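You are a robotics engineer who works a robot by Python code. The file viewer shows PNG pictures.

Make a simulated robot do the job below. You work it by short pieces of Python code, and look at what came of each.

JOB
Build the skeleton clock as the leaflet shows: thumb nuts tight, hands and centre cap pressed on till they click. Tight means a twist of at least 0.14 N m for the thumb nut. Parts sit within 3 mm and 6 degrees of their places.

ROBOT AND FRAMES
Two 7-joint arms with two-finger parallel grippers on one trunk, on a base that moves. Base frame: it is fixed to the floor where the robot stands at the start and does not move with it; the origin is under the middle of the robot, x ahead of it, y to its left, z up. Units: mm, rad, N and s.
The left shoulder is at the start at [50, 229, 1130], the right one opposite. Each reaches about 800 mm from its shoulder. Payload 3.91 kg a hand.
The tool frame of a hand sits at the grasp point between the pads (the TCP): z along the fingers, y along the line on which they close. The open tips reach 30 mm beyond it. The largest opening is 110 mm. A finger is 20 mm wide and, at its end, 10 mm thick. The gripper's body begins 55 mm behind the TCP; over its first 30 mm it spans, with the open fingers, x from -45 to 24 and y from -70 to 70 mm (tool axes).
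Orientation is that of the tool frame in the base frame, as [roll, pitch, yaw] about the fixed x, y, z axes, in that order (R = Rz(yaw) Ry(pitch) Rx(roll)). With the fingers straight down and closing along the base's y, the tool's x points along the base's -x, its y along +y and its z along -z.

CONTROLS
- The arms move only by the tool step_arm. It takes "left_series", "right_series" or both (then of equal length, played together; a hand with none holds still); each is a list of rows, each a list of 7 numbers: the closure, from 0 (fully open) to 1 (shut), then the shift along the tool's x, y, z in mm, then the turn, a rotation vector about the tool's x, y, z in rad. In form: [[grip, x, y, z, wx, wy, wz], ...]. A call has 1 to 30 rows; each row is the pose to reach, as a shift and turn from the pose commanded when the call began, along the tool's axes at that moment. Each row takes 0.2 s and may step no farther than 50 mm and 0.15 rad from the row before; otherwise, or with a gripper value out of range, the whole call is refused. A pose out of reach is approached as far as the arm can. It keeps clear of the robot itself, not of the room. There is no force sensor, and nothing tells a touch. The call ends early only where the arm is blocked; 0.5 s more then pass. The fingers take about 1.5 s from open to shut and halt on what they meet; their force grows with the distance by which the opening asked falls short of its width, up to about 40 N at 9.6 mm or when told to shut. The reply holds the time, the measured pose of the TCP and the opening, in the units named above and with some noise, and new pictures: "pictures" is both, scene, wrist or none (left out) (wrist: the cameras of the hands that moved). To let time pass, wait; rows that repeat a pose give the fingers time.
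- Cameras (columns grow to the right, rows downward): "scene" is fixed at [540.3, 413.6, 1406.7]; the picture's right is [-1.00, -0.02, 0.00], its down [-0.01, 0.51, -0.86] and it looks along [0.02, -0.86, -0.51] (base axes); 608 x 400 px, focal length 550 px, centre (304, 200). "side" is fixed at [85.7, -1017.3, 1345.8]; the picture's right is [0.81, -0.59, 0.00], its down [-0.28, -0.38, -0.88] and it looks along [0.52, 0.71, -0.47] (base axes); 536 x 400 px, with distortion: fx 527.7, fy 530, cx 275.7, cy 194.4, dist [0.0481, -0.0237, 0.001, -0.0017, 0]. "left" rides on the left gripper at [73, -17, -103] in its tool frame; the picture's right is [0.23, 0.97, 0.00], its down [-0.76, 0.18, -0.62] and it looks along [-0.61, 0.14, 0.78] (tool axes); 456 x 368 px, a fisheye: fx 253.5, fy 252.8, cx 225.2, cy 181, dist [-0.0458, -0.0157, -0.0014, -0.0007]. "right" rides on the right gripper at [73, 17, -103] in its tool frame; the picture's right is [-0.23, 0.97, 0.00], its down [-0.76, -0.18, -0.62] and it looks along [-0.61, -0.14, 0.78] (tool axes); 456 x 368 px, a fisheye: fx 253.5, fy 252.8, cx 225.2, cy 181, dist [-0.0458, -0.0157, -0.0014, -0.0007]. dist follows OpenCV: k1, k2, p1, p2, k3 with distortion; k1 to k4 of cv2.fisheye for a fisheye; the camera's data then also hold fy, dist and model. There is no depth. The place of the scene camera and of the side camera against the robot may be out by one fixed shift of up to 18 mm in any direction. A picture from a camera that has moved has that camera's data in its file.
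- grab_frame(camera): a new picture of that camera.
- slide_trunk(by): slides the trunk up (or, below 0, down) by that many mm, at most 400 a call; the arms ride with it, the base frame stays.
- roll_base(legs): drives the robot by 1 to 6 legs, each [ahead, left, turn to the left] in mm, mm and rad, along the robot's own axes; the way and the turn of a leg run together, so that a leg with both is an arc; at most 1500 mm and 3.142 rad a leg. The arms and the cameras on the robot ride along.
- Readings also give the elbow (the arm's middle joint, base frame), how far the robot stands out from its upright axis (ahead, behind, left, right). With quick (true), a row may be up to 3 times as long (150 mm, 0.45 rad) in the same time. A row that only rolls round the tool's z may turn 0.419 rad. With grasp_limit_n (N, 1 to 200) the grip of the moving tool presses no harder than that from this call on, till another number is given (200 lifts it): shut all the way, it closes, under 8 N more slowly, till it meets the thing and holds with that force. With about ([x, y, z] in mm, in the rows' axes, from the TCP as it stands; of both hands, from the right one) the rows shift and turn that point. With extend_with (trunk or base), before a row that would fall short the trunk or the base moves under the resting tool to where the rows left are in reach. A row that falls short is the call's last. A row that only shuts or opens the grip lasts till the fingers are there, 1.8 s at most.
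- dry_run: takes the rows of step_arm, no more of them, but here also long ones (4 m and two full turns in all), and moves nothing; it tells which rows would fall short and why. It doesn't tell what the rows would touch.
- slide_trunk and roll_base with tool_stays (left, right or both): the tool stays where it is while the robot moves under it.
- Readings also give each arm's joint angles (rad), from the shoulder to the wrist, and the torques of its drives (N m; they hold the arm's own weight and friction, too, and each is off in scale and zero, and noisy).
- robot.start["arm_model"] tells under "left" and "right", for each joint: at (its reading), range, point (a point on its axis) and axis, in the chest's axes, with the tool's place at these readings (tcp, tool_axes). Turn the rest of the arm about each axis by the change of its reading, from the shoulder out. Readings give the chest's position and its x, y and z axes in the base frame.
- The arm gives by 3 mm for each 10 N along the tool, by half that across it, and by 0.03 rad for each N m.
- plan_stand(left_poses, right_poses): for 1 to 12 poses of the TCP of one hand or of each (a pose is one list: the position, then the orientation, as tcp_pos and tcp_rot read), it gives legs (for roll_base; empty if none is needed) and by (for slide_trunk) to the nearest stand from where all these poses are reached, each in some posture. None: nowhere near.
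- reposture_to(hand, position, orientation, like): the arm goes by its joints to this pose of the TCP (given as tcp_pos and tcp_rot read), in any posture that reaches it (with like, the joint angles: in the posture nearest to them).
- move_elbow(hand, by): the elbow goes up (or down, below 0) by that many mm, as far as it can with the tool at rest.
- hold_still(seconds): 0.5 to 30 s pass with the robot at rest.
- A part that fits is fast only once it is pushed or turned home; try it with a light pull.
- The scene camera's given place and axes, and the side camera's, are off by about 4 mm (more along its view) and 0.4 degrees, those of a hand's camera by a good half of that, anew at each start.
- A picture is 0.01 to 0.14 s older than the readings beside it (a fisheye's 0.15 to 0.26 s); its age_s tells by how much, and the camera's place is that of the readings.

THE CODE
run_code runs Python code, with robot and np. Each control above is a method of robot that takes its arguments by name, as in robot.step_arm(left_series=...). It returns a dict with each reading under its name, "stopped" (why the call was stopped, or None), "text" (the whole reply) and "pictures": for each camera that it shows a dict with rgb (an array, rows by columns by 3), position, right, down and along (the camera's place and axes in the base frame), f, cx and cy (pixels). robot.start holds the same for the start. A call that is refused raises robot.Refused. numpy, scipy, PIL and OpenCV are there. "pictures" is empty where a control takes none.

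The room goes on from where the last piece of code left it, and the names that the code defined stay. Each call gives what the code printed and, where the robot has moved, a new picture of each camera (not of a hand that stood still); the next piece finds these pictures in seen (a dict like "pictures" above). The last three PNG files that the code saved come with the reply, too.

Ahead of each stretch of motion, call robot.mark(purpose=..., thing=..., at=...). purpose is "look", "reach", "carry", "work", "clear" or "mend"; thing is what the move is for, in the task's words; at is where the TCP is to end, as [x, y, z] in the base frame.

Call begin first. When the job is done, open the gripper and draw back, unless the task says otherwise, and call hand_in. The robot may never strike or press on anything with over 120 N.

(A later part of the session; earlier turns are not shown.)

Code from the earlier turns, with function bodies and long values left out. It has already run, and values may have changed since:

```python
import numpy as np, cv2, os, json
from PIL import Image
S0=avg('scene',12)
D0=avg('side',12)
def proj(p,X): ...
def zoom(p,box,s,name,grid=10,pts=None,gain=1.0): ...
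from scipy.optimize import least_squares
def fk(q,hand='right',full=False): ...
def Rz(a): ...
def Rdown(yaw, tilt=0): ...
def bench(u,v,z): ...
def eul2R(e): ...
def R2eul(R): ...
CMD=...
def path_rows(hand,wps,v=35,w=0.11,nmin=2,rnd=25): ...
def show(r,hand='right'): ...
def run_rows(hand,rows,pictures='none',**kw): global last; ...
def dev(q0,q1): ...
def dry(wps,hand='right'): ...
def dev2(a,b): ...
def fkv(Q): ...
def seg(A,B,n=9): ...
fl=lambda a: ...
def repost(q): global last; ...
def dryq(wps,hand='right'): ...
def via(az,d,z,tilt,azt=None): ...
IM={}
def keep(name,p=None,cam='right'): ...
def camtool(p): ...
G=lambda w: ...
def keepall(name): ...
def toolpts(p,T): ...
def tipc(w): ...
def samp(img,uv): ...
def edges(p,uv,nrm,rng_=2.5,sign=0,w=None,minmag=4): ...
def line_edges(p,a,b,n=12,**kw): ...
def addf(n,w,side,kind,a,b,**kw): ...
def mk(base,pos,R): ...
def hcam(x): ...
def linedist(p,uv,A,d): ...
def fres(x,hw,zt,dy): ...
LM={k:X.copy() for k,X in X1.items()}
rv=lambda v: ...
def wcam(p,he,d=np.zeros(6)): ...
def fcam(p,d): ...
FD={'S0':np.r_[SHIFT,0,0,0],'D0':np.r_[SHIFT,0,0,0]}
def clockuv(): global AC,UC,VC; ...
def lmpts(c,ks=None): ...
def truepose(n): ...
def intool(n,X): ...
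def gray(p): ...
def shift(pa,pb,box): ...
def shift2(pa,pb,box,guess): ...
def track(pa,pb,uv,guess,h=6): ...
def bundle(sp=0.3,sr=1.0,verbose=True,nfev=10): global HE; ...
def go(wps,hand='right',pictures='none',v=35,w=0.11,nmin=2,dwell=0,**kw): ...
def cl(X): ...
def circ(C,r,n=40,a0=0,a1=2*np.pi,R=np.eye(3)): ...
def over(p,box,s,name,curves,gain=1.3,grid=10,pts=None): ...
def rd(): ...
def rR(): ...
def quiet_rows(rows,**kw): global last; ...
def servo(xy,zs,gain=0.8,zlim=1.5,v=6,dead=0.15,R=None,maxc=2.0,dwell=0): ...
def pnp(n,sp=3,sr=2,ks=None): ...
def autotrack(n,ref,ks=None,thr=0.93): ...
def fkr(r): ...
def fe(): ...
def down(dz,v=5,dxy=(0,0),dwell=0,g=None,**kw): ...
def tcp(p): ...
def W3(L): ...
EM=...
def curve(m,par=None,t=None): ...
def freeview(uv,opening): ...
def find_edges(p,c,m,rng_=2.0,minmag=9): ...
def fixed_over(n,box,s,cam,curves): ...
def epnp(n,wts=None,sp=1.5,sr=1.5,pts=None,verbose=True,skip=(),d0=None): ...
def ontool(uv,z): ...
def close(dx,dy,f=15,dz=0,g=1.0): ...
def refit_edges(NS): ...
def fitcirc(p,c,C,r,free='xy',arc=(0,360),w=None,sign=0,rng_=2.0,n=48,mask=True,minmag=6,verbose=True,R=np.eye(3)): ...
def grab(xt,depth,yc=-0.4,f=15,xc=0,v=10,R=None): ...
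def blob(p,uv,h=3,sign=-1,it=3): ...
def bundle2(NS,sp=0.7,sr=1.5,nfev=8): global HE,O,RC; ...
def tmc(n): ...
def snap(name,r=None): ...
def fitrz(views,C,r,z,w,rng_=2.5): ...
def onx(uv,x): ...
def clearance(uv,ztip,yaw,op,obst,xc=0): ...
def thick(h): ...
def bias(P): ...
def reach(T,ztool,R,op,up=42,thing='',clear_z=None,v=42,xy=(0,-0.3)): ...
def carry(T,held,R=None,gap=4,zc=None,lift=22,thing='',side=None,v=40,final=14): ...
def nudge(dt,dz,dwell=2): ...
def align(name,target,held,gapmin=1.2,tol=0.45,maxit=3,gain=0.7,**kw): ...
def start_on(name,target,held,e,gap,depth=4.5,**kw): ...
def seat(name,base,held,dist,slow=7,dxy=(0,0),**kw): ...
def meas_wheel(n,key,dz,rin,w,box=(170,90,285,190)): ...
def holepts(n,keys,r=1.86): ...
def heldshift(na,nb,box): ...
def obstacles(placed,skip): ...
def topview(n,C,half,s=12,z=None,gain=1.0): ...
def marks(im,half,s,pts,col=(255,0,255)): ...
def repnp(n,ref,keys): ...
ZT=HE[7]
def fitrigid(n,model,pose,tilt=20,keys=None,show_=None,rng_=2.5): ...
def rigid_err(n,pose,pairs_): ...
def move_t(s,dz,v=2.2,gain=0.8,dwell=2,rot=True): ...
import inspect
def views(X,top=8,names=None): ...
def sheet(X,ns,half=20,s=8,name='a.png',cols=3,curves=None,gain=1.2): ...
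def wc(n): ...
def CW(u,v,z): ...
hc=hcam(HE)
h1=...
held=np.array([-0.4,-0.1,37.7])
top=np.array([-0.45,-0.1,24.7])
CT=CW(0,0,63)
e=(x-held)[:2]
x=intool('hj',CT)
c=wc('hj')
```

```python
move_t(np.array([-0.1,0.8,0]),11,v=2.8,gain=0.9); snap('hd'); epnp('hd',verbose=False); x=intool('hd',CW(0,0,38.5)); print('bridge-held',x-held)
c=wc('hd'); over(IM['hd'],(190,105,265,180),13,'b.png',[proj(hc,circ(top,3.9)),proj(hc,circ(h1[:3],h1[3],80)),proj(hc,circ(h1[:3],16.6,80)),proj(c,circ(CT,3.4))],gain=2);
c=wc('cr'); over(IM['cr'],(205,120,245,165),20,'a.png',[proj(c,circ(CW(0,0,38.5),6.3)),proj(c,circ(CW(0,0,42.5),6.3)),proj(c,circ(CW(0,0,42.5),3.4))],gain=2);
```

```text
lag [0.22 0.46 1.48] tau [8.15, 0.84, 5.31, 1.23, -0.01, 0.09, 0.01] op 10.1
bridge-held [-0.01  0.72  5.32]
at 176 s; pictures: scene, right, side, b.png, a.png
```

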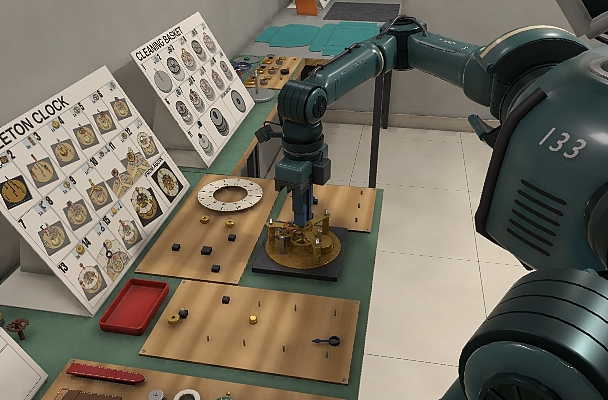

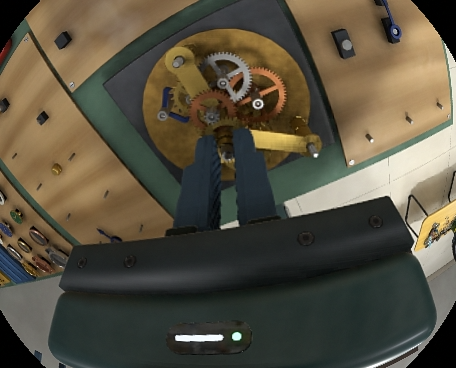

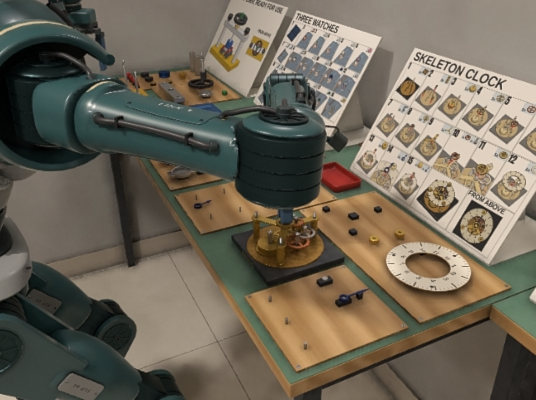

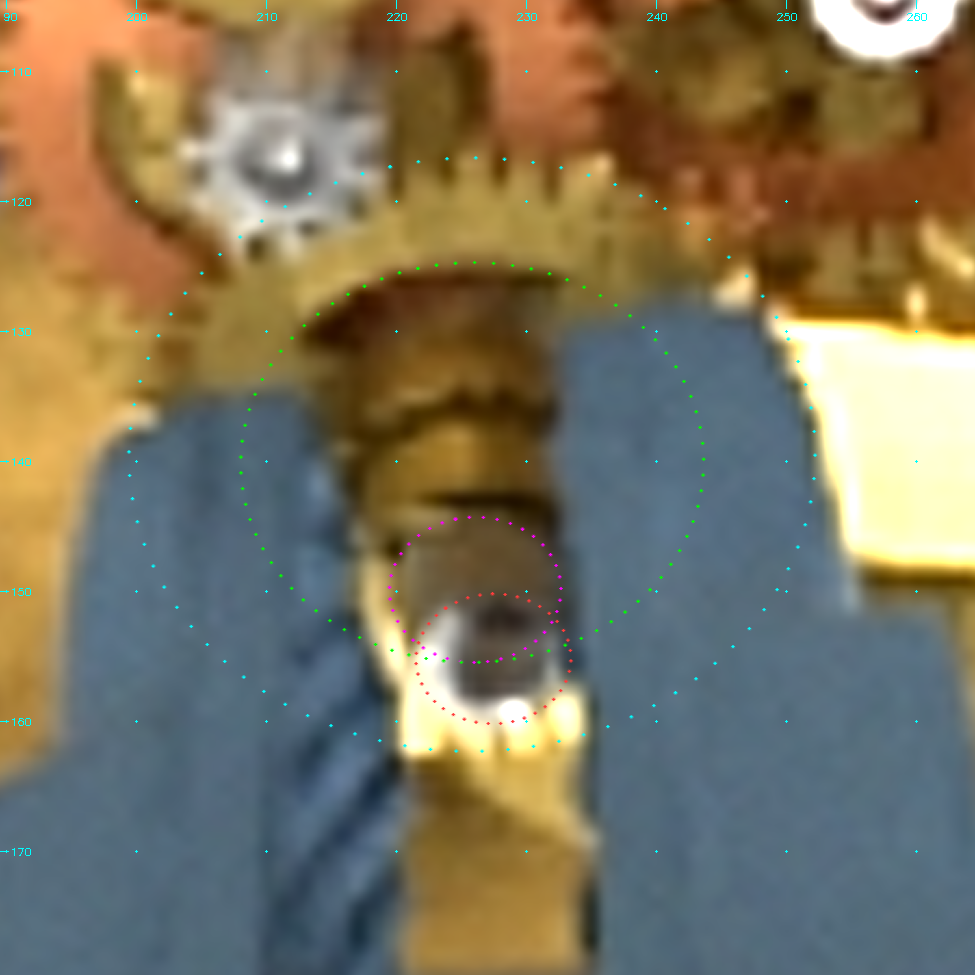

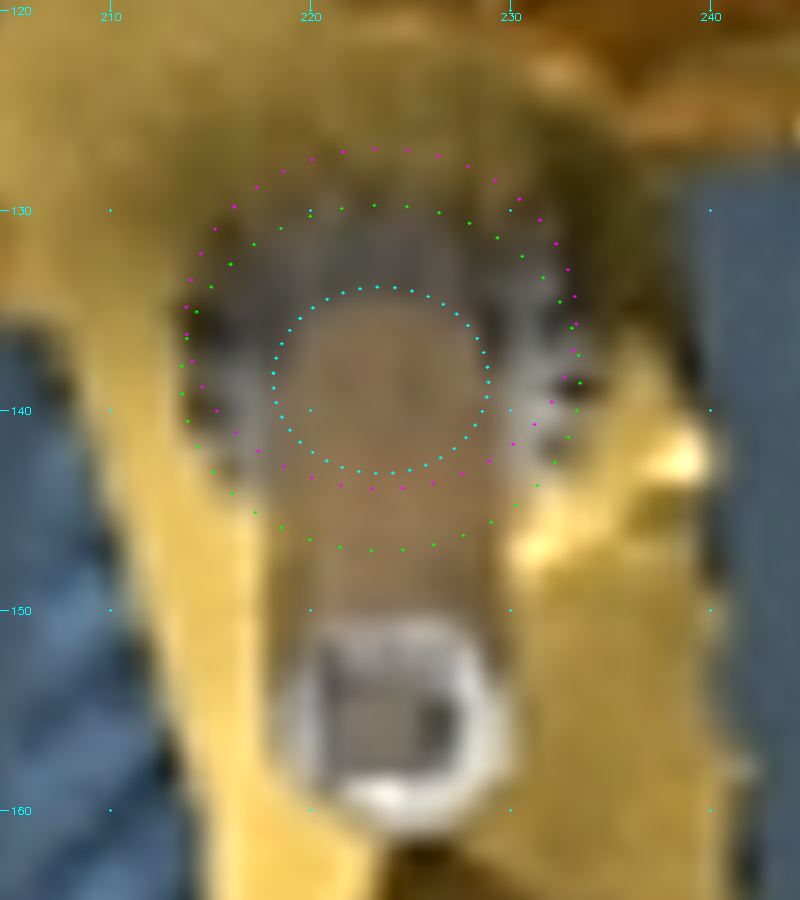

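```python
cS=fcam(S0,FD['S0']); cD=fcam(D0,FD['D0'])
zoom(S0,(190,170,270,220),12,'a.png',gain=1.1); zoom(D0,(378,230,480,302),10,'b.png',gain=1.1)
ims=[zoom(IM['cg'],(0,0,200,100),5,None,grid=20),zoom(IM['ws'],(0,50,200,170),5,None,grid=20)]
Image.fromarray(np.vstack(ims)).save('c.png')
```

```text
at 176 s; pictures: a.png, b.png, c.png
```

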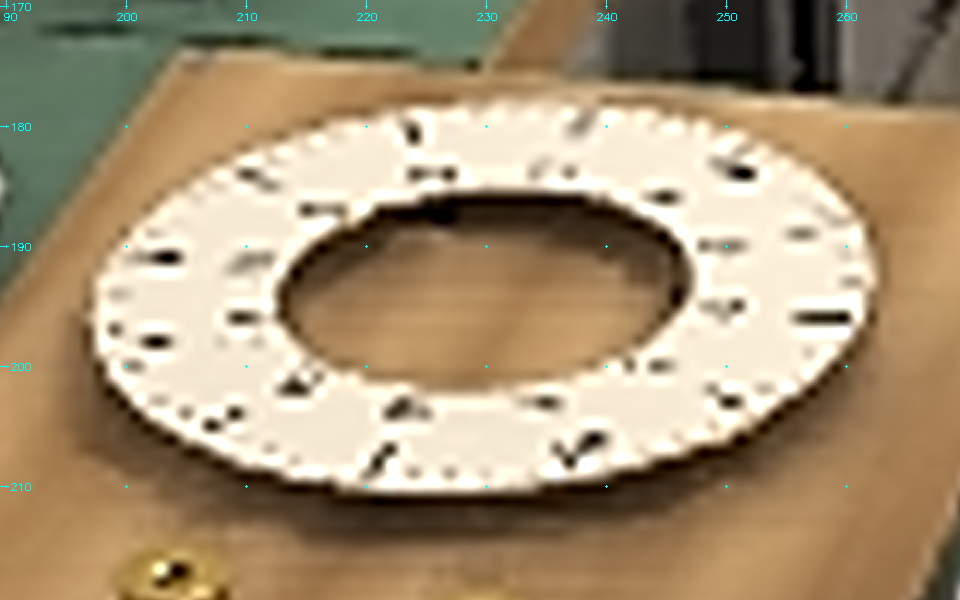

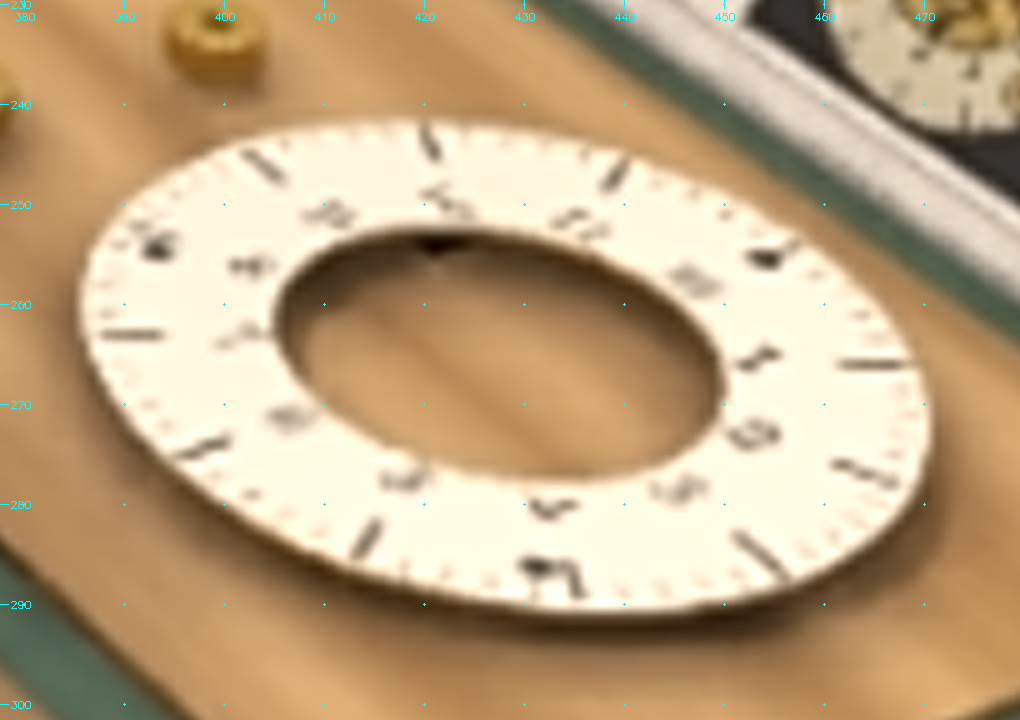

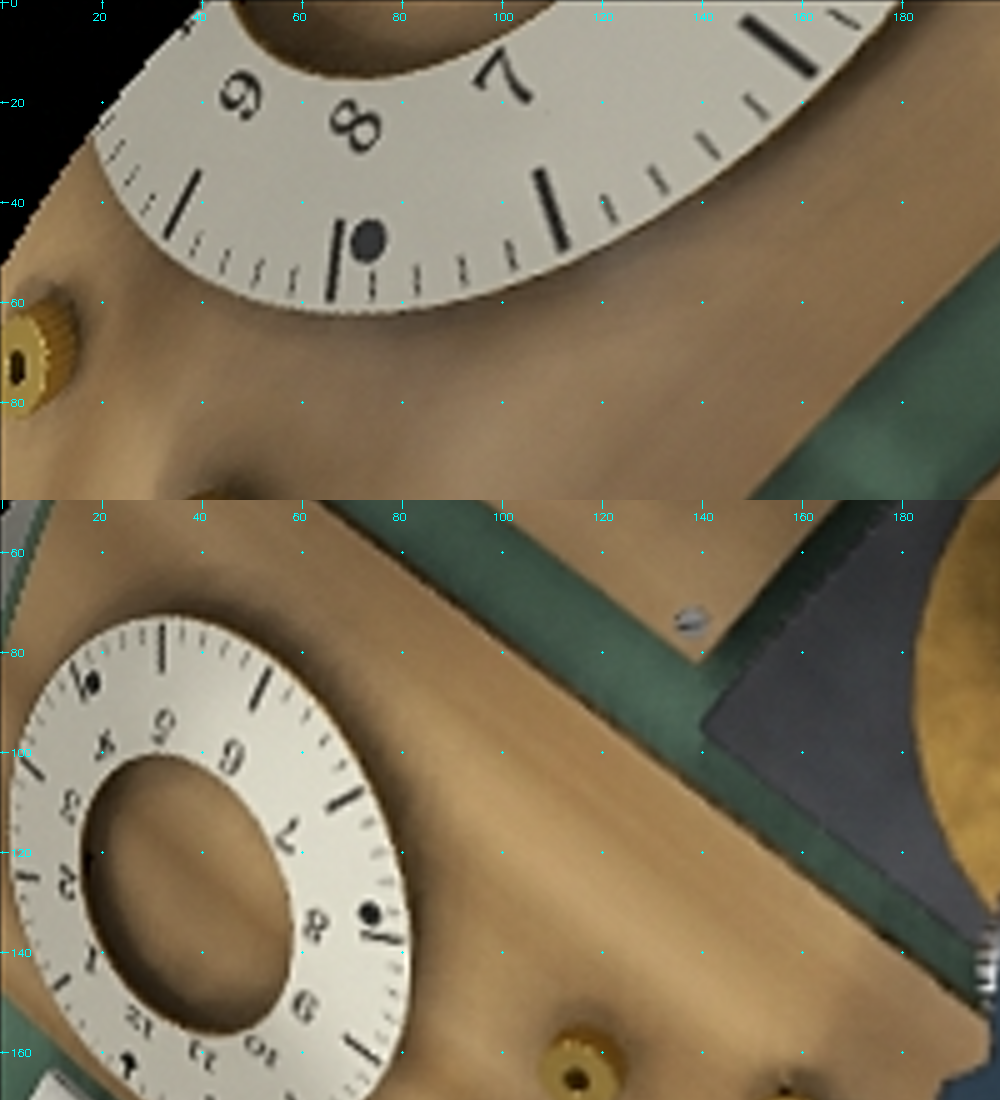

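```python
DA=np.radians([0,125,-125])
def dial_holes(x,Rh=58.2): return np.array([[x[0]+Rh*np.cos(x[3]+a),x[1]+Rh*np.sin(x[3]+a),x[2]] for a in DA])
cams={'cg':wc('cg'),'cc':wc('cc'),'ws':wc('ws'),'wr':wc('wr'),'S0':cS,'D0':cD}; pics={n:(IM[n] if n in IM else None) for n in cams}
hob={'cg':{1:(73.3,47.8)},'ws':{1:(73.7,132.3),2:(18.3,86.0),0:(25.0,162.0)},'D0':{1:(393.2,254.5),0:(454.0,255.4),2:(431.2,286.3)},'S0':{1:(238.8,206.2),2:(251.3,184.0),0:(202.5,197.9)}}
def f(x): return np.concatenate([(proj(cams[n],dial_holes(x,x[4])[i])[0]-uv) for n in hob for i,uv in hob[n].items()])
s=least_squares(f,np.r_[CW(165,-170,0),AC,58.2]); DX=s.x; print(DX,cl(DX[:3]),np.degrees(DX[3]-AC),s.fun.round(1))
for n in cams:
    m=n not in('S0','D0'); print(n)
    a=fitcirc(IM[n],cams[n],DX[:3],69,'r',sign=1,mask=m,rng_=3,n=96); b=fitcirc(IM[n],cams[n],DX[:3],36,'r',sign=-1,mask=m,rng_=3,n=96)
    if n in('ws','S0','D0'): a=fitcirc(IM[n],cams[n],DX[:3],a[3],'xyr',sign=1,mask=m,rng_=2,n=96); b=fitcirc(IM[n],cams[n],DX[:3],b[3],'xyr',sign=-1,mask=m,rng_=2,n=96)
fitcirc(IM['cg'],cams['cg'],dial_holes(DX,DX[4])[1],2.8,'xyr',sign=-1)
```

```text
[ 717.   -589.59  812.82   -0.16   58.41] [ 186.4  -157.41   -3.23] 0.5244581502843143 [ 0.4 -0.4  1.4  0.2  0.8  0.4  1.9  0.3 -0.1  0.7  0.   0.2  0.6  0.3 -0.1  0.7 -0.5  0.2  0.5 -6.5]
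cg
circle [ 717.   -589.59  812.82   68.36] n 30 mad 0.1
circle [ 717.   -589.59  812.82   36.59] n 21 mad 0.1
cc
circle [ 717.   -589.59  812.82   68.34] n 29 mad 0.1
circle [ 717.   -589.59  812.82   36.6 ] n 19 mad 0.12
ws
circle [ 717.   -589.59  812.82   68.68] n 62 mad 0.56
circle [ 717.   -589.59  812.82   35.5 ] n 73 mad 0.59
circle [ 717.48 -591.71  812.82   68.33] n 84 mad 0.11
circle [ 717.37 -591.6   812.82   36.54] n 96 mad 0.1
wr
circle [ 717.   -589.59  812.82   66.21] n 44 mad 0.48
circle [ 717.   -589.59  812.82   34.57] n 45 mad 0.37
S0
circle [ 717.   -589.59  812.82   67.97] n 95 mad 0.3
circle [ 717.   -589.59  812.82   35.82] n 95 mad 0.29
circle [ 716.41 -591.09  812.82   68.08] n 95 mad 0.1
circle [ 716.32 -590.82  812.82   36.06] n 95 mad 0.11
D0
circle [ 717.   -589.59  812.82   68.19] n 96 mad 0.2
circle [ 717.   -589.59  812.82   36.08] n 96 mad 0.2
circle [ 717.25 -588.98  812.82   68.22] n 96 mad 0.11
circle [ 717.09 -589.04  812.82   36.17] n 96 mad 0.1
circle [ 691.8  -536.67  812.82    2.93] n 48 mad 0.09
at 176 s; pictures: none, as the robot has not moved
```

```python
hob['S0'][0]=(203.0,191.0)
s=least_squares(f,DX); DX=s.x; print(DX,cl(DX[:3]),np.degrees(DX[3]-AC),s.fun.round(1))
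ud=np.array([np.cos(DX[3]),np.sin(DX[3]),0]); T=DX[:3]-51.6*ud
Rg=Rdown(DX[3]+np.radians(90))
print(dryq([(T+[0,0,25],Rg,0.6),(CW(-51.6,0,90),Rg,0.6),(CW(-51.6,0,65),Rg,0.6)]))
robot.mark(purpose='clear',thing='hour wheel',at=fl(CMD['right']['P']+[0,0,22]))
r=quiet_rows([[G(21),0,0,0,0,0,0]]); print(r['right_opening']); snap('hr'); epnp('hr',verbose=False)
c=wc('hr'); M=CW(0,0,56.5); over(IM['hr'],(185,95,270,180),11,'b.png',[proj(c,circ(M,5.2)),proj(c,circ(M-[0,0,11],16.6,70)),proj(c,circ(M-[0,0,11],11.18,70)),proj(c,circ(CW(0,0,63),3.4))],gain=1.6);
r=reach(T,ZT-3.0,Rg,44,up=22,thing='dial ring')
```

```text
[ 715.96 -590.21  814.4    -0.17   58.33] [ 185.48 -158.19   -1.65] 0.031936623315716554 [-0.  -0.2  0.5  0.3  0.  -0.1  0.7 -0.   0.   0.1  0.3 -0.1  0.3 -0.1  0.1 -0.1  0.1 -0.4  0.6 -0.5]
every row is in reach
21.1
t 180.6 stopped None tcp [ 664.6 -582.4  840.5] err [ 2.36 -1.77  0.27] rot err mrad [ 1.38 -3.87  4.69] open 44.3
   q [1.393, 1.164, -1.644, 1.403, 1.541, -1.321, -1.162] tau [11.46, 1.64, 6.23, 0.7, -0.01, 0.05, 0.04] chest [186.6, -128.4, 1130.2]
at 181 s; pictures: scene, right, side, b.png
```

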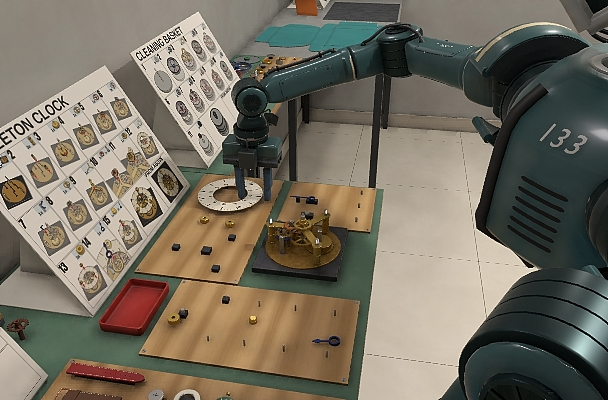

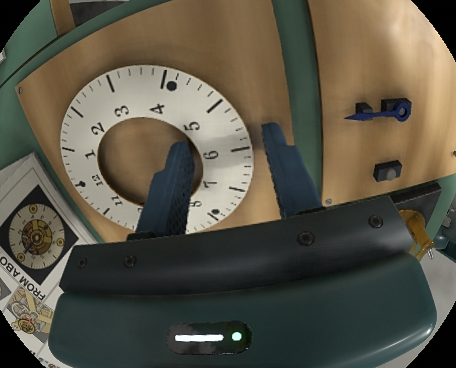

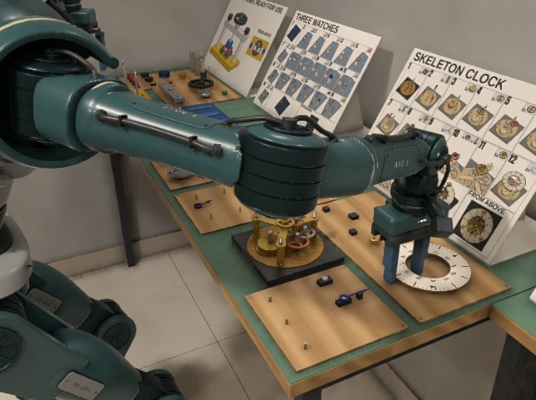

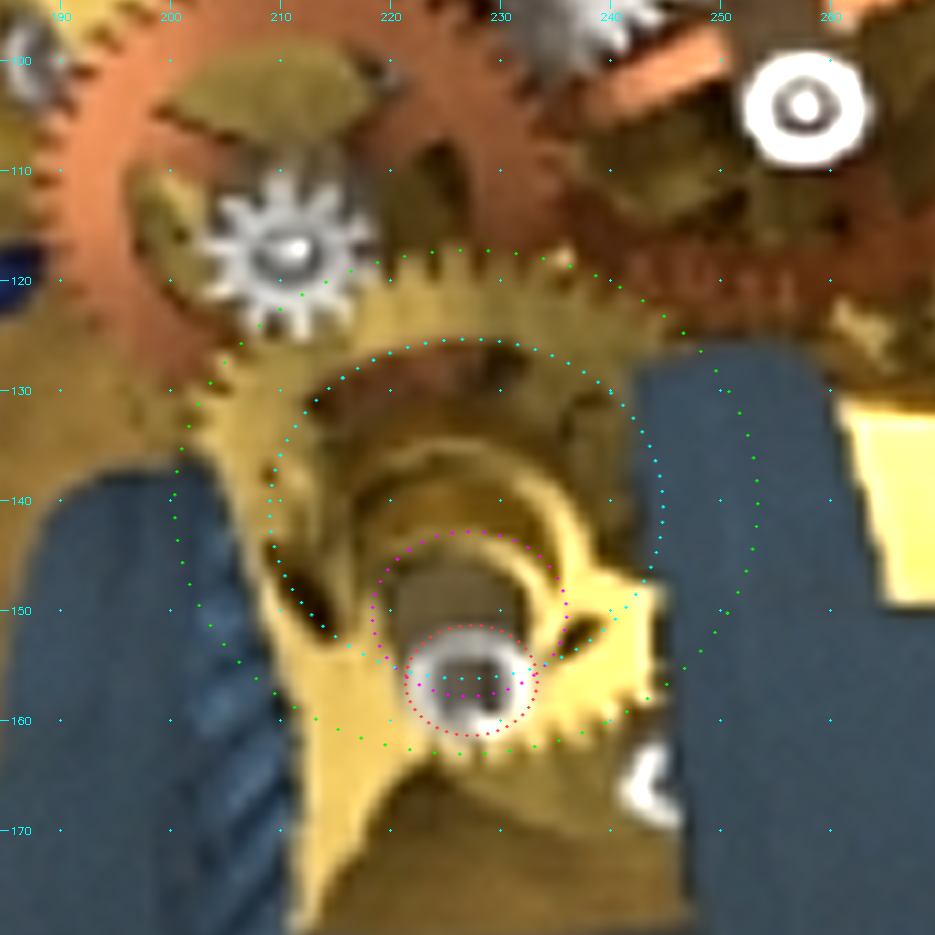

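```python
keepall('dg'); epnp('dg',sp=3); print('tmc',tmc('dg'),fe())
def dial_pose0(n,X):
    P,R=truepose(n); return R.T@Rz(X[3]), intool(n,X[:3])
DH=np.array([[58.2*np.cos(a),58.2*np.sin(a),0] for a in DA]); DR=[68.2,36.3]
def fitdial(n,pose,cam=None,free_r=False,rng_=3,holes=(0,1,2),sg_t=30,sg_z=5,verbose=True):
    p=IM[n]; cam=cam or hc; R0,t0=pose; d=np.zeros(8); op=p['reading']['right_opening']
    t=np.linspace(0,2*np.pi,120,endpoint=False); cs=np.stack([np.cos(t),np.sin(t),0*t],1); ts=np.stack([-np.sin(t),np.cos(t),0*t],1)
    W=lambda M,d:M@(rv(d[3:6])@R0).T+t0+d[:3]
    for it in range(3):
        E=[]
        for j,sign in((0,1),(1,-1)):
            M=cs*(DR[j]+d[6+j]); a=proj(cam,W(M,d)); tg=proj(cam,W(M+0.1*ts,d))-a; tg/=np.linalg.norm(tg,axis=1,keepdims=True); nr=np.stack([-tg[:,1],tg[:,0]],1); nr*=np.sign(((proj(cam,W(M*0.98,d))-a)*nr).sum(1))[:,None]
            e,ok,mag=edges(p,a,nr,rng_ if it==0 else 1.4,w=np.array([-0.3,0.3,1.0]),sign=sign,minmag=6); ok&=freeview(a,op); E.append((cs[ok],e[ok],nr[ok]))
        hp={}
        for i in holes:
            X=W(DH[i:i+1],d)[0]
            if freeview(proj(cam,circ(X,3.5,8)),op).all():
                x=fitcirc(p,cam,X,2.9,'xyr',sign=-1,mask=False,rng_=rng_ if it==0 else 1.5,verbose=False,n=32); hp[i]=(proj(cam,x[:3])[0],x[3])
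        def f(d):
            o=[((proj(cam,W(c_*(DR[j]+d[6+j]),d))-e)*nr).sum(1)/0.4 for j,(c_,e,nr) in enumerate(E)]
            o+=[(proj(cam,W(DH[i:i+1],d))[0]-hp[i][0])/0.15 for i in hp]
            return np.concatenate(o+[d[3:5]/sg_t,[d[2]/sg_z],[d[5]/100],d[6:]/(1 if free_r else 0.01)])
        s=least_squares(f,d,loss='soft_l1'); d=s.x
    R=rv(d[3:6])@R0
    if verbose: print(n,'d',d,'sd',np.sqrt(np.diag(np.linalg.inv(s.jac.T@s.jac))),'n',[len(e[0]) for e in E],{i:round(v[1],2) for i,v in hp.items()},'mad',np.median(np.abs(s.fun)).round(2)); print('  centre',t0+d[:3],'normal',R[:,2]*1000,'12h',R[:,0])
    return R,t0+d[:3]
def showdial(n,pose,name,box=(40,40,330,260),s=3.6,extra=()):
    R,t=pose; cv=[proj(hc,circ([0,0,0],r,100)@R.T+t) for r in DR]+[np.vstack([proj(hc,circ(h,2.9,16)@R.T+t) for h in DH])]+list(extra)
    over(IM[n],box,s,name,cv,grid=20,gain=1.1)
pose0=dial_pose0('dg',DX); print(pose0[1])
pose=fitdial('dg',pose0,free_r=True,rng_=4); showdial('dg',pose,'a.png')
```

```text
dg d [-0.46 -1.44  0.99 -0.04 -0.06  0.19] sd [0.16 0.7  0.71] rim:9/0.0/0.1 Cfar:27/0.8/0.8 Cleft:19/0.8/0.8 Bnear:16/0.1/0.1
tmc [ 1.9  -3.21  1.25] [ 1.41 -1.19  0.32]
[ -2.07 -52.06  27.28]
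dg d [ 0.32 -0.7  -1.68  6.13 -2.92  1.39 -0.42 -1.28] sd [0.11 0.1  0.2  1.49 2.1  1.35 0.09 0.12] n [97, 13] {0: np.float64(2.82), 1: np.float64(2.73), 2: np.float64(2.85)} mad 0.27
  centre [ -1.75 -52.77  25.61] normal [    0.95     2.47 -1000.  ] 12h [ 0.01 -1.   -0.  ]
at 181 s; pictures: a.png
```

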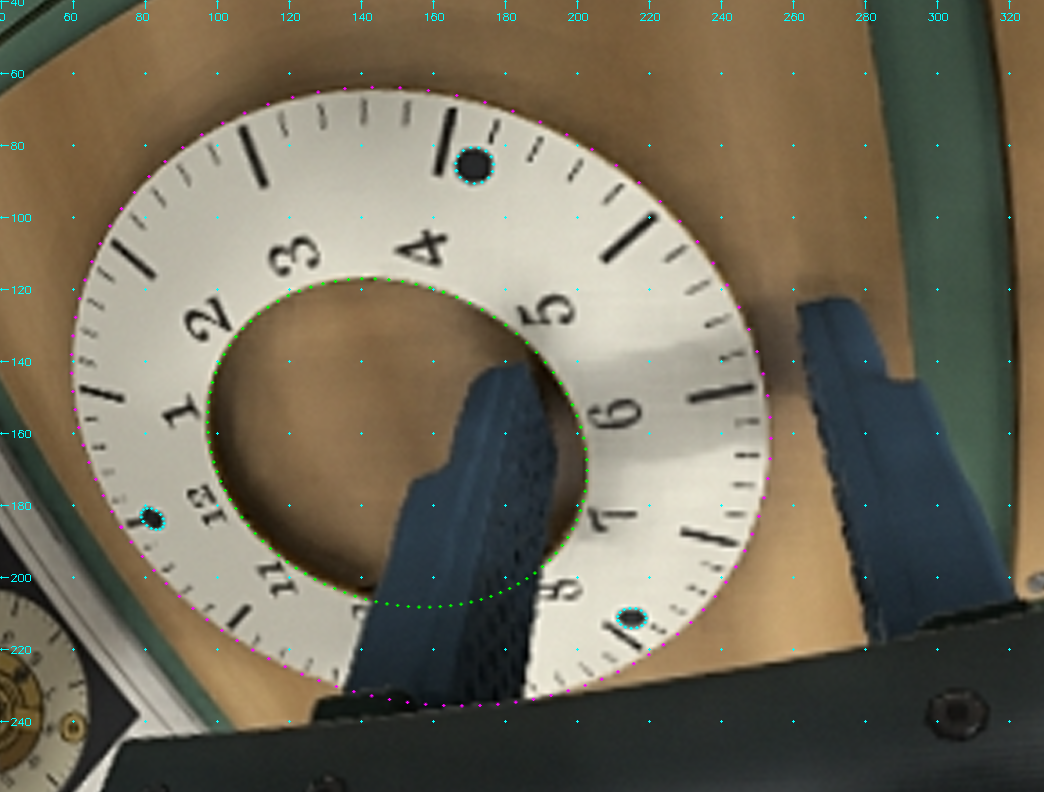

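```python
src=inspect.getsource(fitdial).replace("w=np.array([-0.3,0.3,1.0]),sign=sign","w=sign*np.array([-0.3,0.3,1.0])")
exec(src)
pose=fitdial('dg',pose,free_r=True,rng_=2); showdial('dg',pose,'a.png')
print('world',truepose('dg')[0]+truepose('dg')[1]@pose[1])
zoom(IM['dg'],(150,55,260,175),8,'b.png',gain=1.3);
```

```text
dg d [ 0.09  0.01 -0.09 -1.39  0.81  0.13 -0.45  0.13] sd [0.11 0.09 0.18 1.31 1.82 1.11 0.09 0.06] n [97, 90] {0: np.float64(2.81), 1: np.float64(2.73), 2: np.float64(2.84)} mad 0.26
  centre [ -1.66 -52.76  25.52] normal [    0.14     1.08 -1000.  ] 12h [ 0.01 -1.   -0.  ]
world [ 716.57 -590.73  816.17]
at 181 s; pictures: a.png, b.png
```

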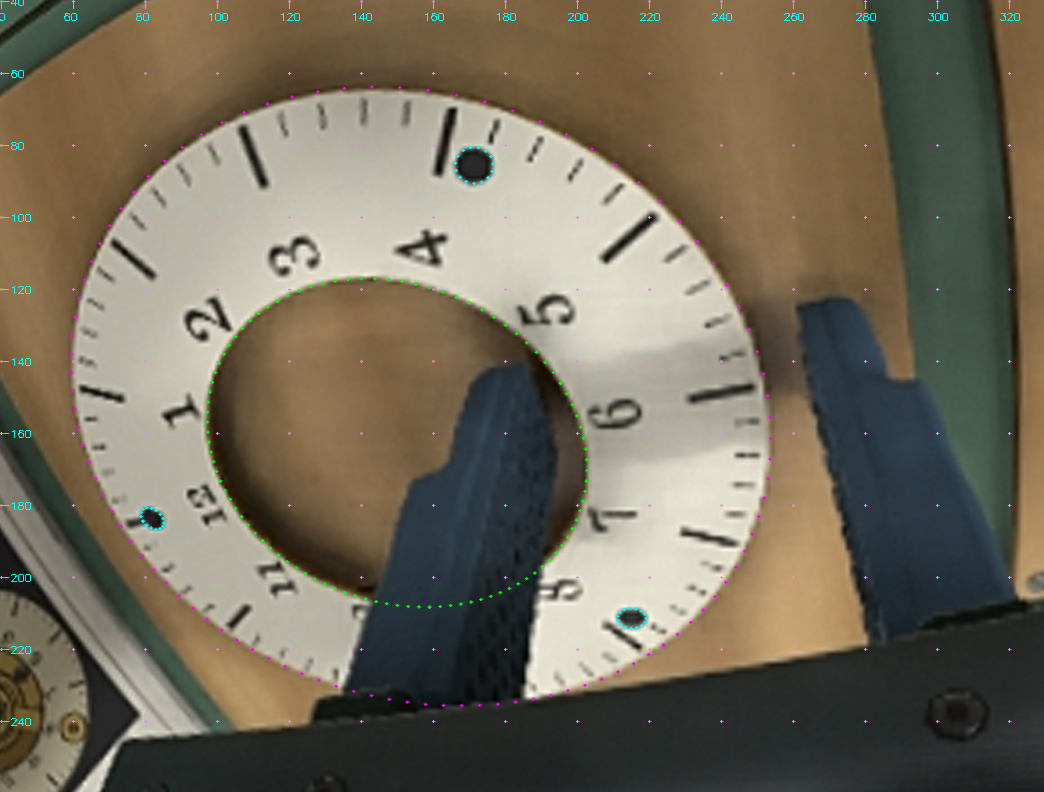

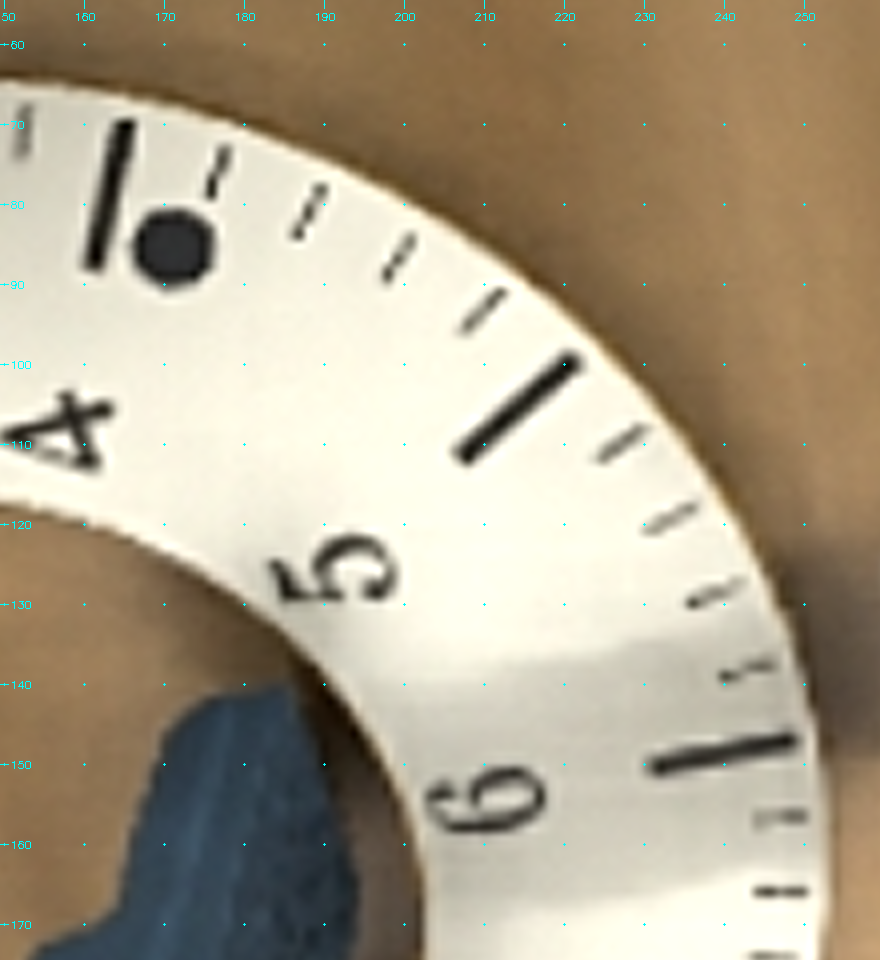

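```python
DR=[67.85,36.45]
robot.mark(purpose='reach',thing='dial ring',at=fl(CMD['right']['P']+CMD['right']['R']@np.r_[-1.3,-0.8,0.5]))
r=close(-1.3,-0.8,f=35,dz=0.5)
```

```text
t 181.7 stopped None tcp [ 664.5 -579.9  839.7] err [ 1.25 -0.42 -0.03] rot err mrad [ 1.38 -3.87  4.69] open 31.0
   q [1.391, 1.161, -1.642, 1.403, 1.539, -1.323, -1.157] tau [11.41, 1.59, 5.76, 0.14, 0.01, -0.04, -0.04] chest [186.6, -128.4, 1130.2]
at 182 s; pictures: scene, right, side
```

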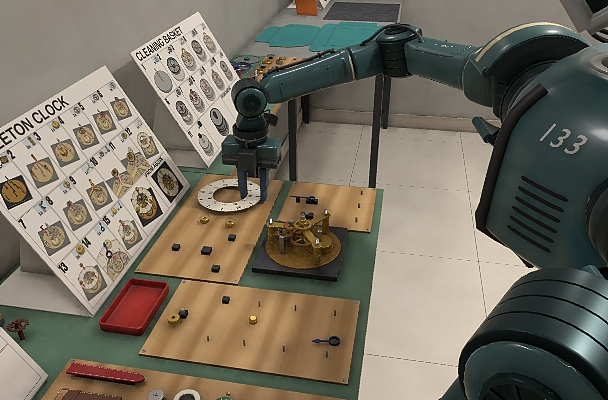

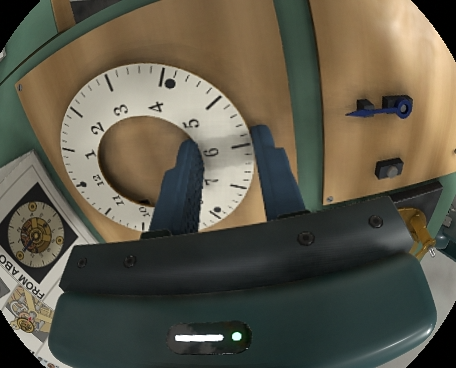

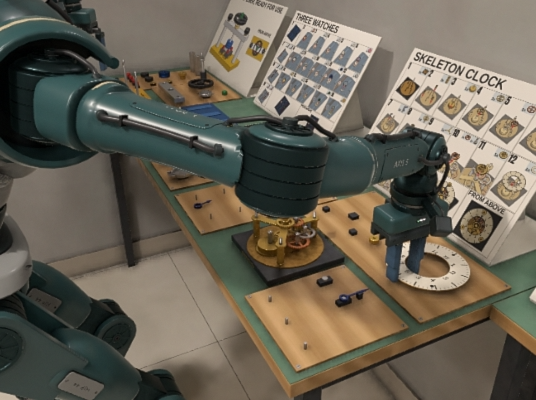

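```python
keepall('dc'); pose=fitdial('dc',(pose[0],pose[1]+[1.3,0.8,-0.5]),rng_=3); poseD=pose
c=CMD['right']; a12=pose[0][:,0]; hd=np.arctan2(*(Rdown(0)@a12)[[1,0]]); Rt=Rdown(AC-hd); print(np.degrees(-hd))
Ph=CW(0,0,50.8+7+2)-Rt@pose[1]; Ph=Ph-bias(Ph); robot.mark(purpose='carry',thing='dial ring',at=fl(Ph-[0,0,19]))
d=Ph-c['P']; d[2]=0; L=np.linalg.norm(d); d/=L; z0=Ph[2]-57.8
wps=[(c['P']+[0,0,18],c['R'],1.0,10),(np.r_[(c['P']+d*45)[:2],z0+58],Rt,1.0,26),(np.r_[(c['P']+d*125)[:2],z0+83],Rt,1.0,34),(np.r_[(Ph-d*18)[:2],z0+82],Rt,1.0,30),(np.r_[Ph[:2],z0+74],Rt,1.0,14),(Ph,Rt,1.0,8)]
r=go(wps,dwell=2)
```

```text
dc d [ -0.63  -0.2    0.8    0.51   1.15 -23.07  -0.     0.  ] sd [0.05 0.06 0.1  1.3  1.84 1.19 0.01 0.01] n [90, 74] {0: np.float64(2.73), 1: np.float64(2.65), 2: np.float64(2.88)} mad 0.25
  centre [ -0.98 -52.16  25.82] normal [   -0.99     1.6  -1000.  ] 12h [-0.02 -1.   -0.  ]
89.0448408207069
t 185.2 stopped None tcp [ 506.4 -394.1  899.8] err [ 0.86 -0.38 -1.64] rot err mrad [-2.47  3.1  -0.08] open 31.0
   q [1.491, 1.271, -1.635, 2.34, 1.456, -1.487, -0.307] tau [7.83, 1.51, 5.54, 0.59, -0.02, 0.06, 0.0] chest [188.2, -127.2, 1126.9]
at 185 s; pictures: scene, right, side
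```

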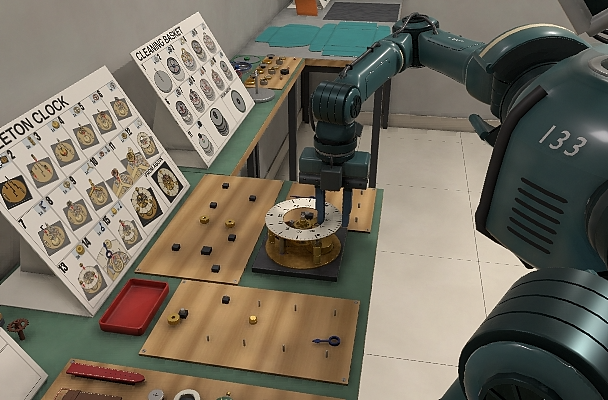

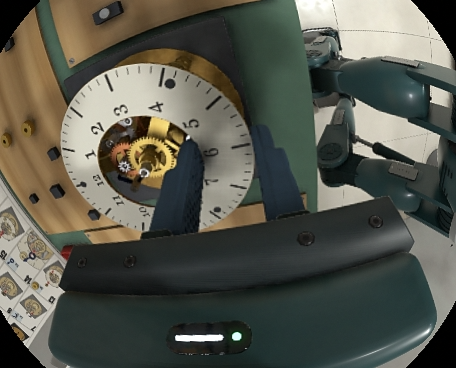

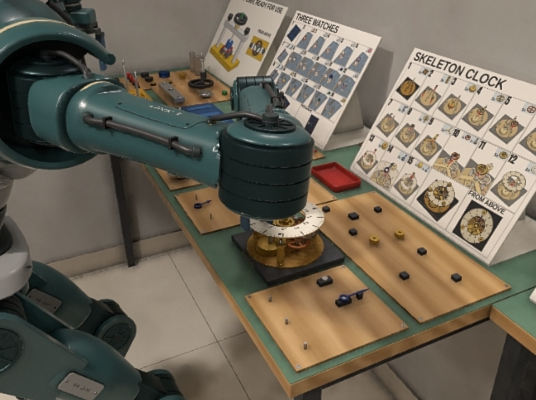

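```python
keepall('ds'); pose=fitdial('ds',poseD,rng_=2)
_fv=freeview; OCC=[]
def freeview(uv,opening):
    ok=_fv(uv,opening)
    for o,i in OCC:
        ok&=np.array([cv2.pointPolygonTest(o,(float(a),float(b)),True)<-2.5 or (i is not None and cv2.pointPolygonTest(i,(float(a),float(b)),True)>2.5) for a,b in uv])
    return ok
def occ(pose): return [(proj(hc,circ([0,0,0],DR[0],60)@pose[0].T+pose[1]).astype(np.float32),None)]
OCC=occ(pose); epnp('ds',sp=2); OCC=[]; c=wc('ds'); print('tmc',tmc('ds'),fe())
over(IM['ds'],(0,0,330,260),3.4,'a.png',[lmpts(c),proj(c,circ(LM['cbot'],EM['rim']['par'][0],120))],grid=20,gain=1.4)
over(IM['ds'],(90,105,200,205),10,'b.png',[lmpts(c),proj(c,circ(CT,3.4)),proj(c,circ(LM['redtop'],3.2)),proj(c,circ(LM['whitetop'],3.2))],gain=1.2);
```

```text
ds d [-0.05 -0.01 -0.03 -0.07  0.4  -0.57 -0.    0.  ] sd [0.05 0.06 0.1  1.34 1.9  1.18 0.01 0.01] n [90, 73] {0: np.float64(2.7), 1: np.float64(2.67), 2: np.float64(2.87)} mad 0.25
  centre [ -1.03 -52.16  25.78] normal [   -1.39     1.54 -1000.  ] 12h [-0.02 -1.   -0.  ]
ds d [ 0.34 -0.06 -0.08 -0.24  0.19 -0.13] sd [0.12 0.15 0.41] rim:38/0.0/0.1 Cfar:14/-0.0/0.1 Cleft:31/-0.1/0.1 Aright:13/-0.2/0.2 Bnear:21/0.7/0.7 Bleft:26/-0.0/0.1
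tmc [ 1.2  -0.45 -1.72] [ 2.84  0.93 -2.16]
at 185 s; pictures: a.png, b.png
```

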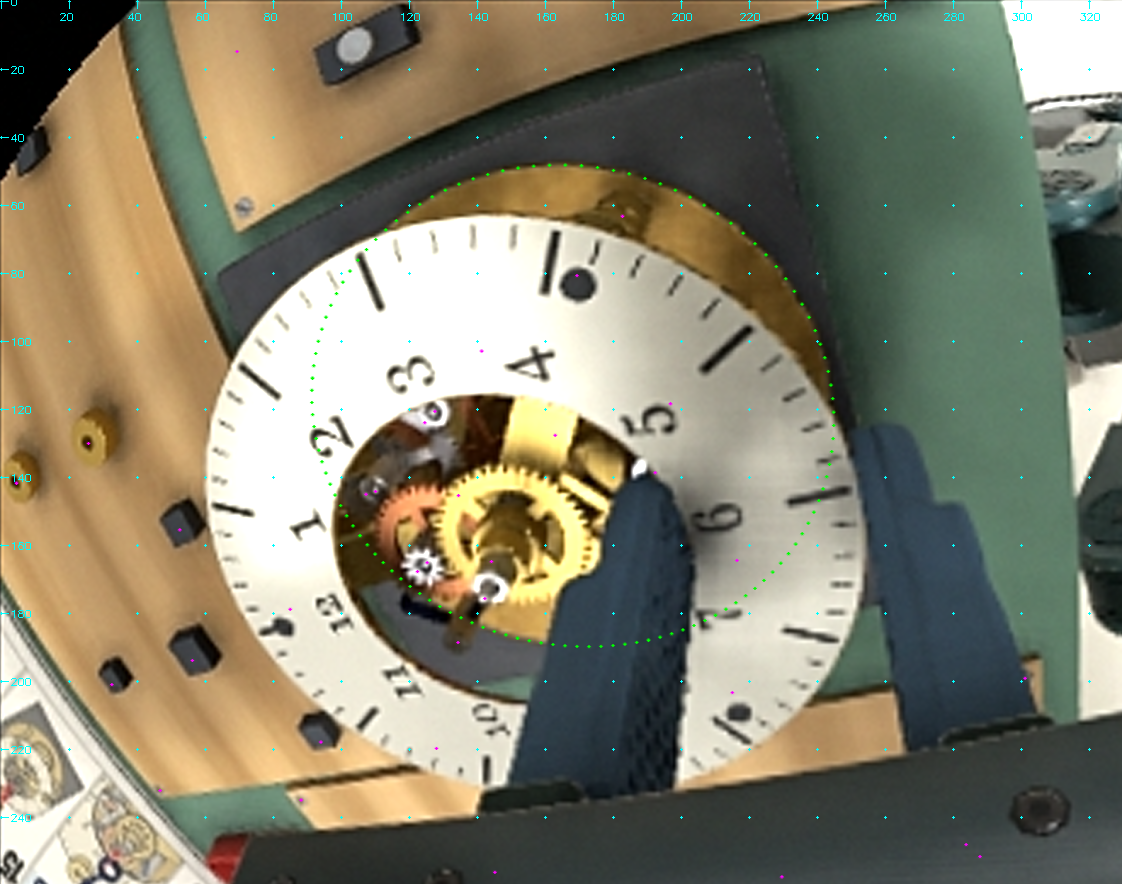

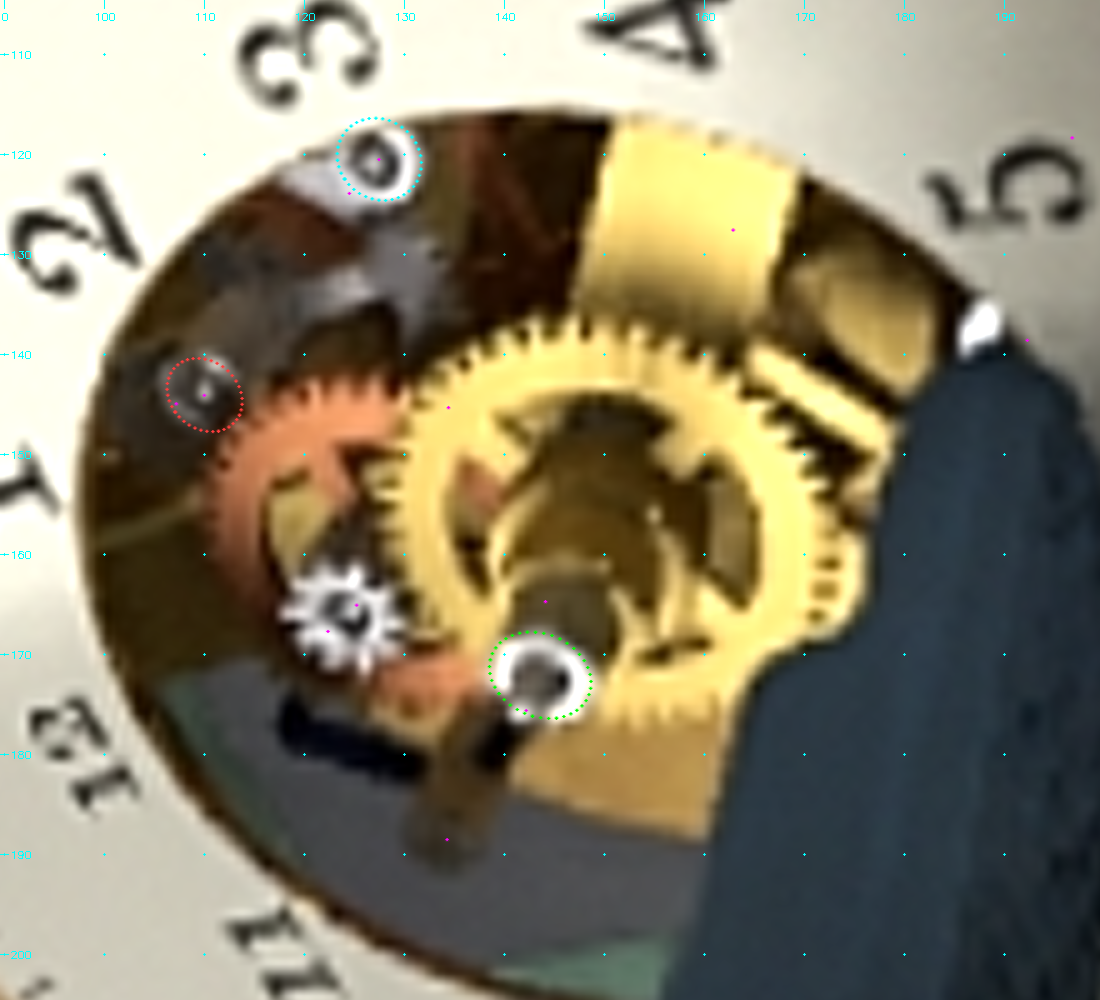

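```python
for k in('stud3top','stud1top','stud2top'): q=cl(LM[k]); print(k,np.hypot(*q[:2]),np.degrees(np.arctan2(q[1],q[0])),q[2])
prs=[(DH[0][:2],'stud3top'),(DH[1][:2],'stud1top'),(DH[2][:2],'stud2top')]
def dial_state(n,pts=True):
    global OCC
    ps=fitdial(n,poseD,rng_=2,verbose=False); OCC=occ(ps)
    try:
        epnp(n,sp=2,verbose=False); o={}
        if pts:
            OCC=[]; c=wc(n)
            for k,X,r in (('redtop',LM['redtop'],3.2),('CT',CT,3.4)):
                try:
                    x=fitcirc(IM[n],c,X,r,'xyr',sign=1,mask=False,rng_=1.5,verbose=False); u=proj(c,x[:3])[0]; print('   ',k,(u-proj(c,X)[0]).round(2),'r %.1f'%x[3])
                except Exception as e: pass
    finally: OCC=[]
    s=rigid_err(n,ps,prs); g=[intool(n,LM[k])[2]-(ps[0]@[*h,0]+ps[1])[2] for h,k in prs]; print('   dial top above stud tops',np.round(g,1),'centre',ps[1],'normal',ps[0][:,2]*1000)
    return ps,s,np.array(g)
ps,s,g=dial_state('ds')
```

```text
stud3top 58.30630257335102 -0.03297447602119253 50.77653838568847
stud1top 58.25845685592227 124.8733776382726 50.76604310279288
stud2top 58.079222028896496 -124.8515173663153 50.780174321564914
    redtop [-0.58  0.06] r 3.5
    CT [0.25 0.38] r 3.4
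ds errors [[0.07, -1.67], [-0.12, -1.65], [-0.01, -1.74]] shift [-0.04 -1.69] turn mrad 0.4
   dial top above stud tops [6.9 6.8 7.2] centre [ -1.03 -52.16  25.78] normal [   -1.39     1.54 -1000.  ]
at 185 s; pictures: none, as the robot has not moved
```

```python
move_t(np.array([s[0],s[1],0]),3.0,v=1.6,gain=0.8); snap('ds1'); ps,s,g=dial_state('ds1')
```

```text
lag [-0.08 -0.79 -0.13] tau [7.75, 1.08, 5.5, 1.24, 0.01, 0.02, 0.08] op 31.0
    redtop [-0.49  0.85] r 3.4
    CT [0.01 1.55] r 3.5
ds1 errors [[-0.92, 0.53], [-1.05, 0.58], [-0.94, 0.43]] shift [-0.96  0.52] turn mrad -0.3
   dial top above stud tops [4.7 4.7 5.1] centre [ -1.03 -52.16  25.8 ] normal [   -1.26     1.59 -1000.  ]
at 186 s; pictures: scene, side
```

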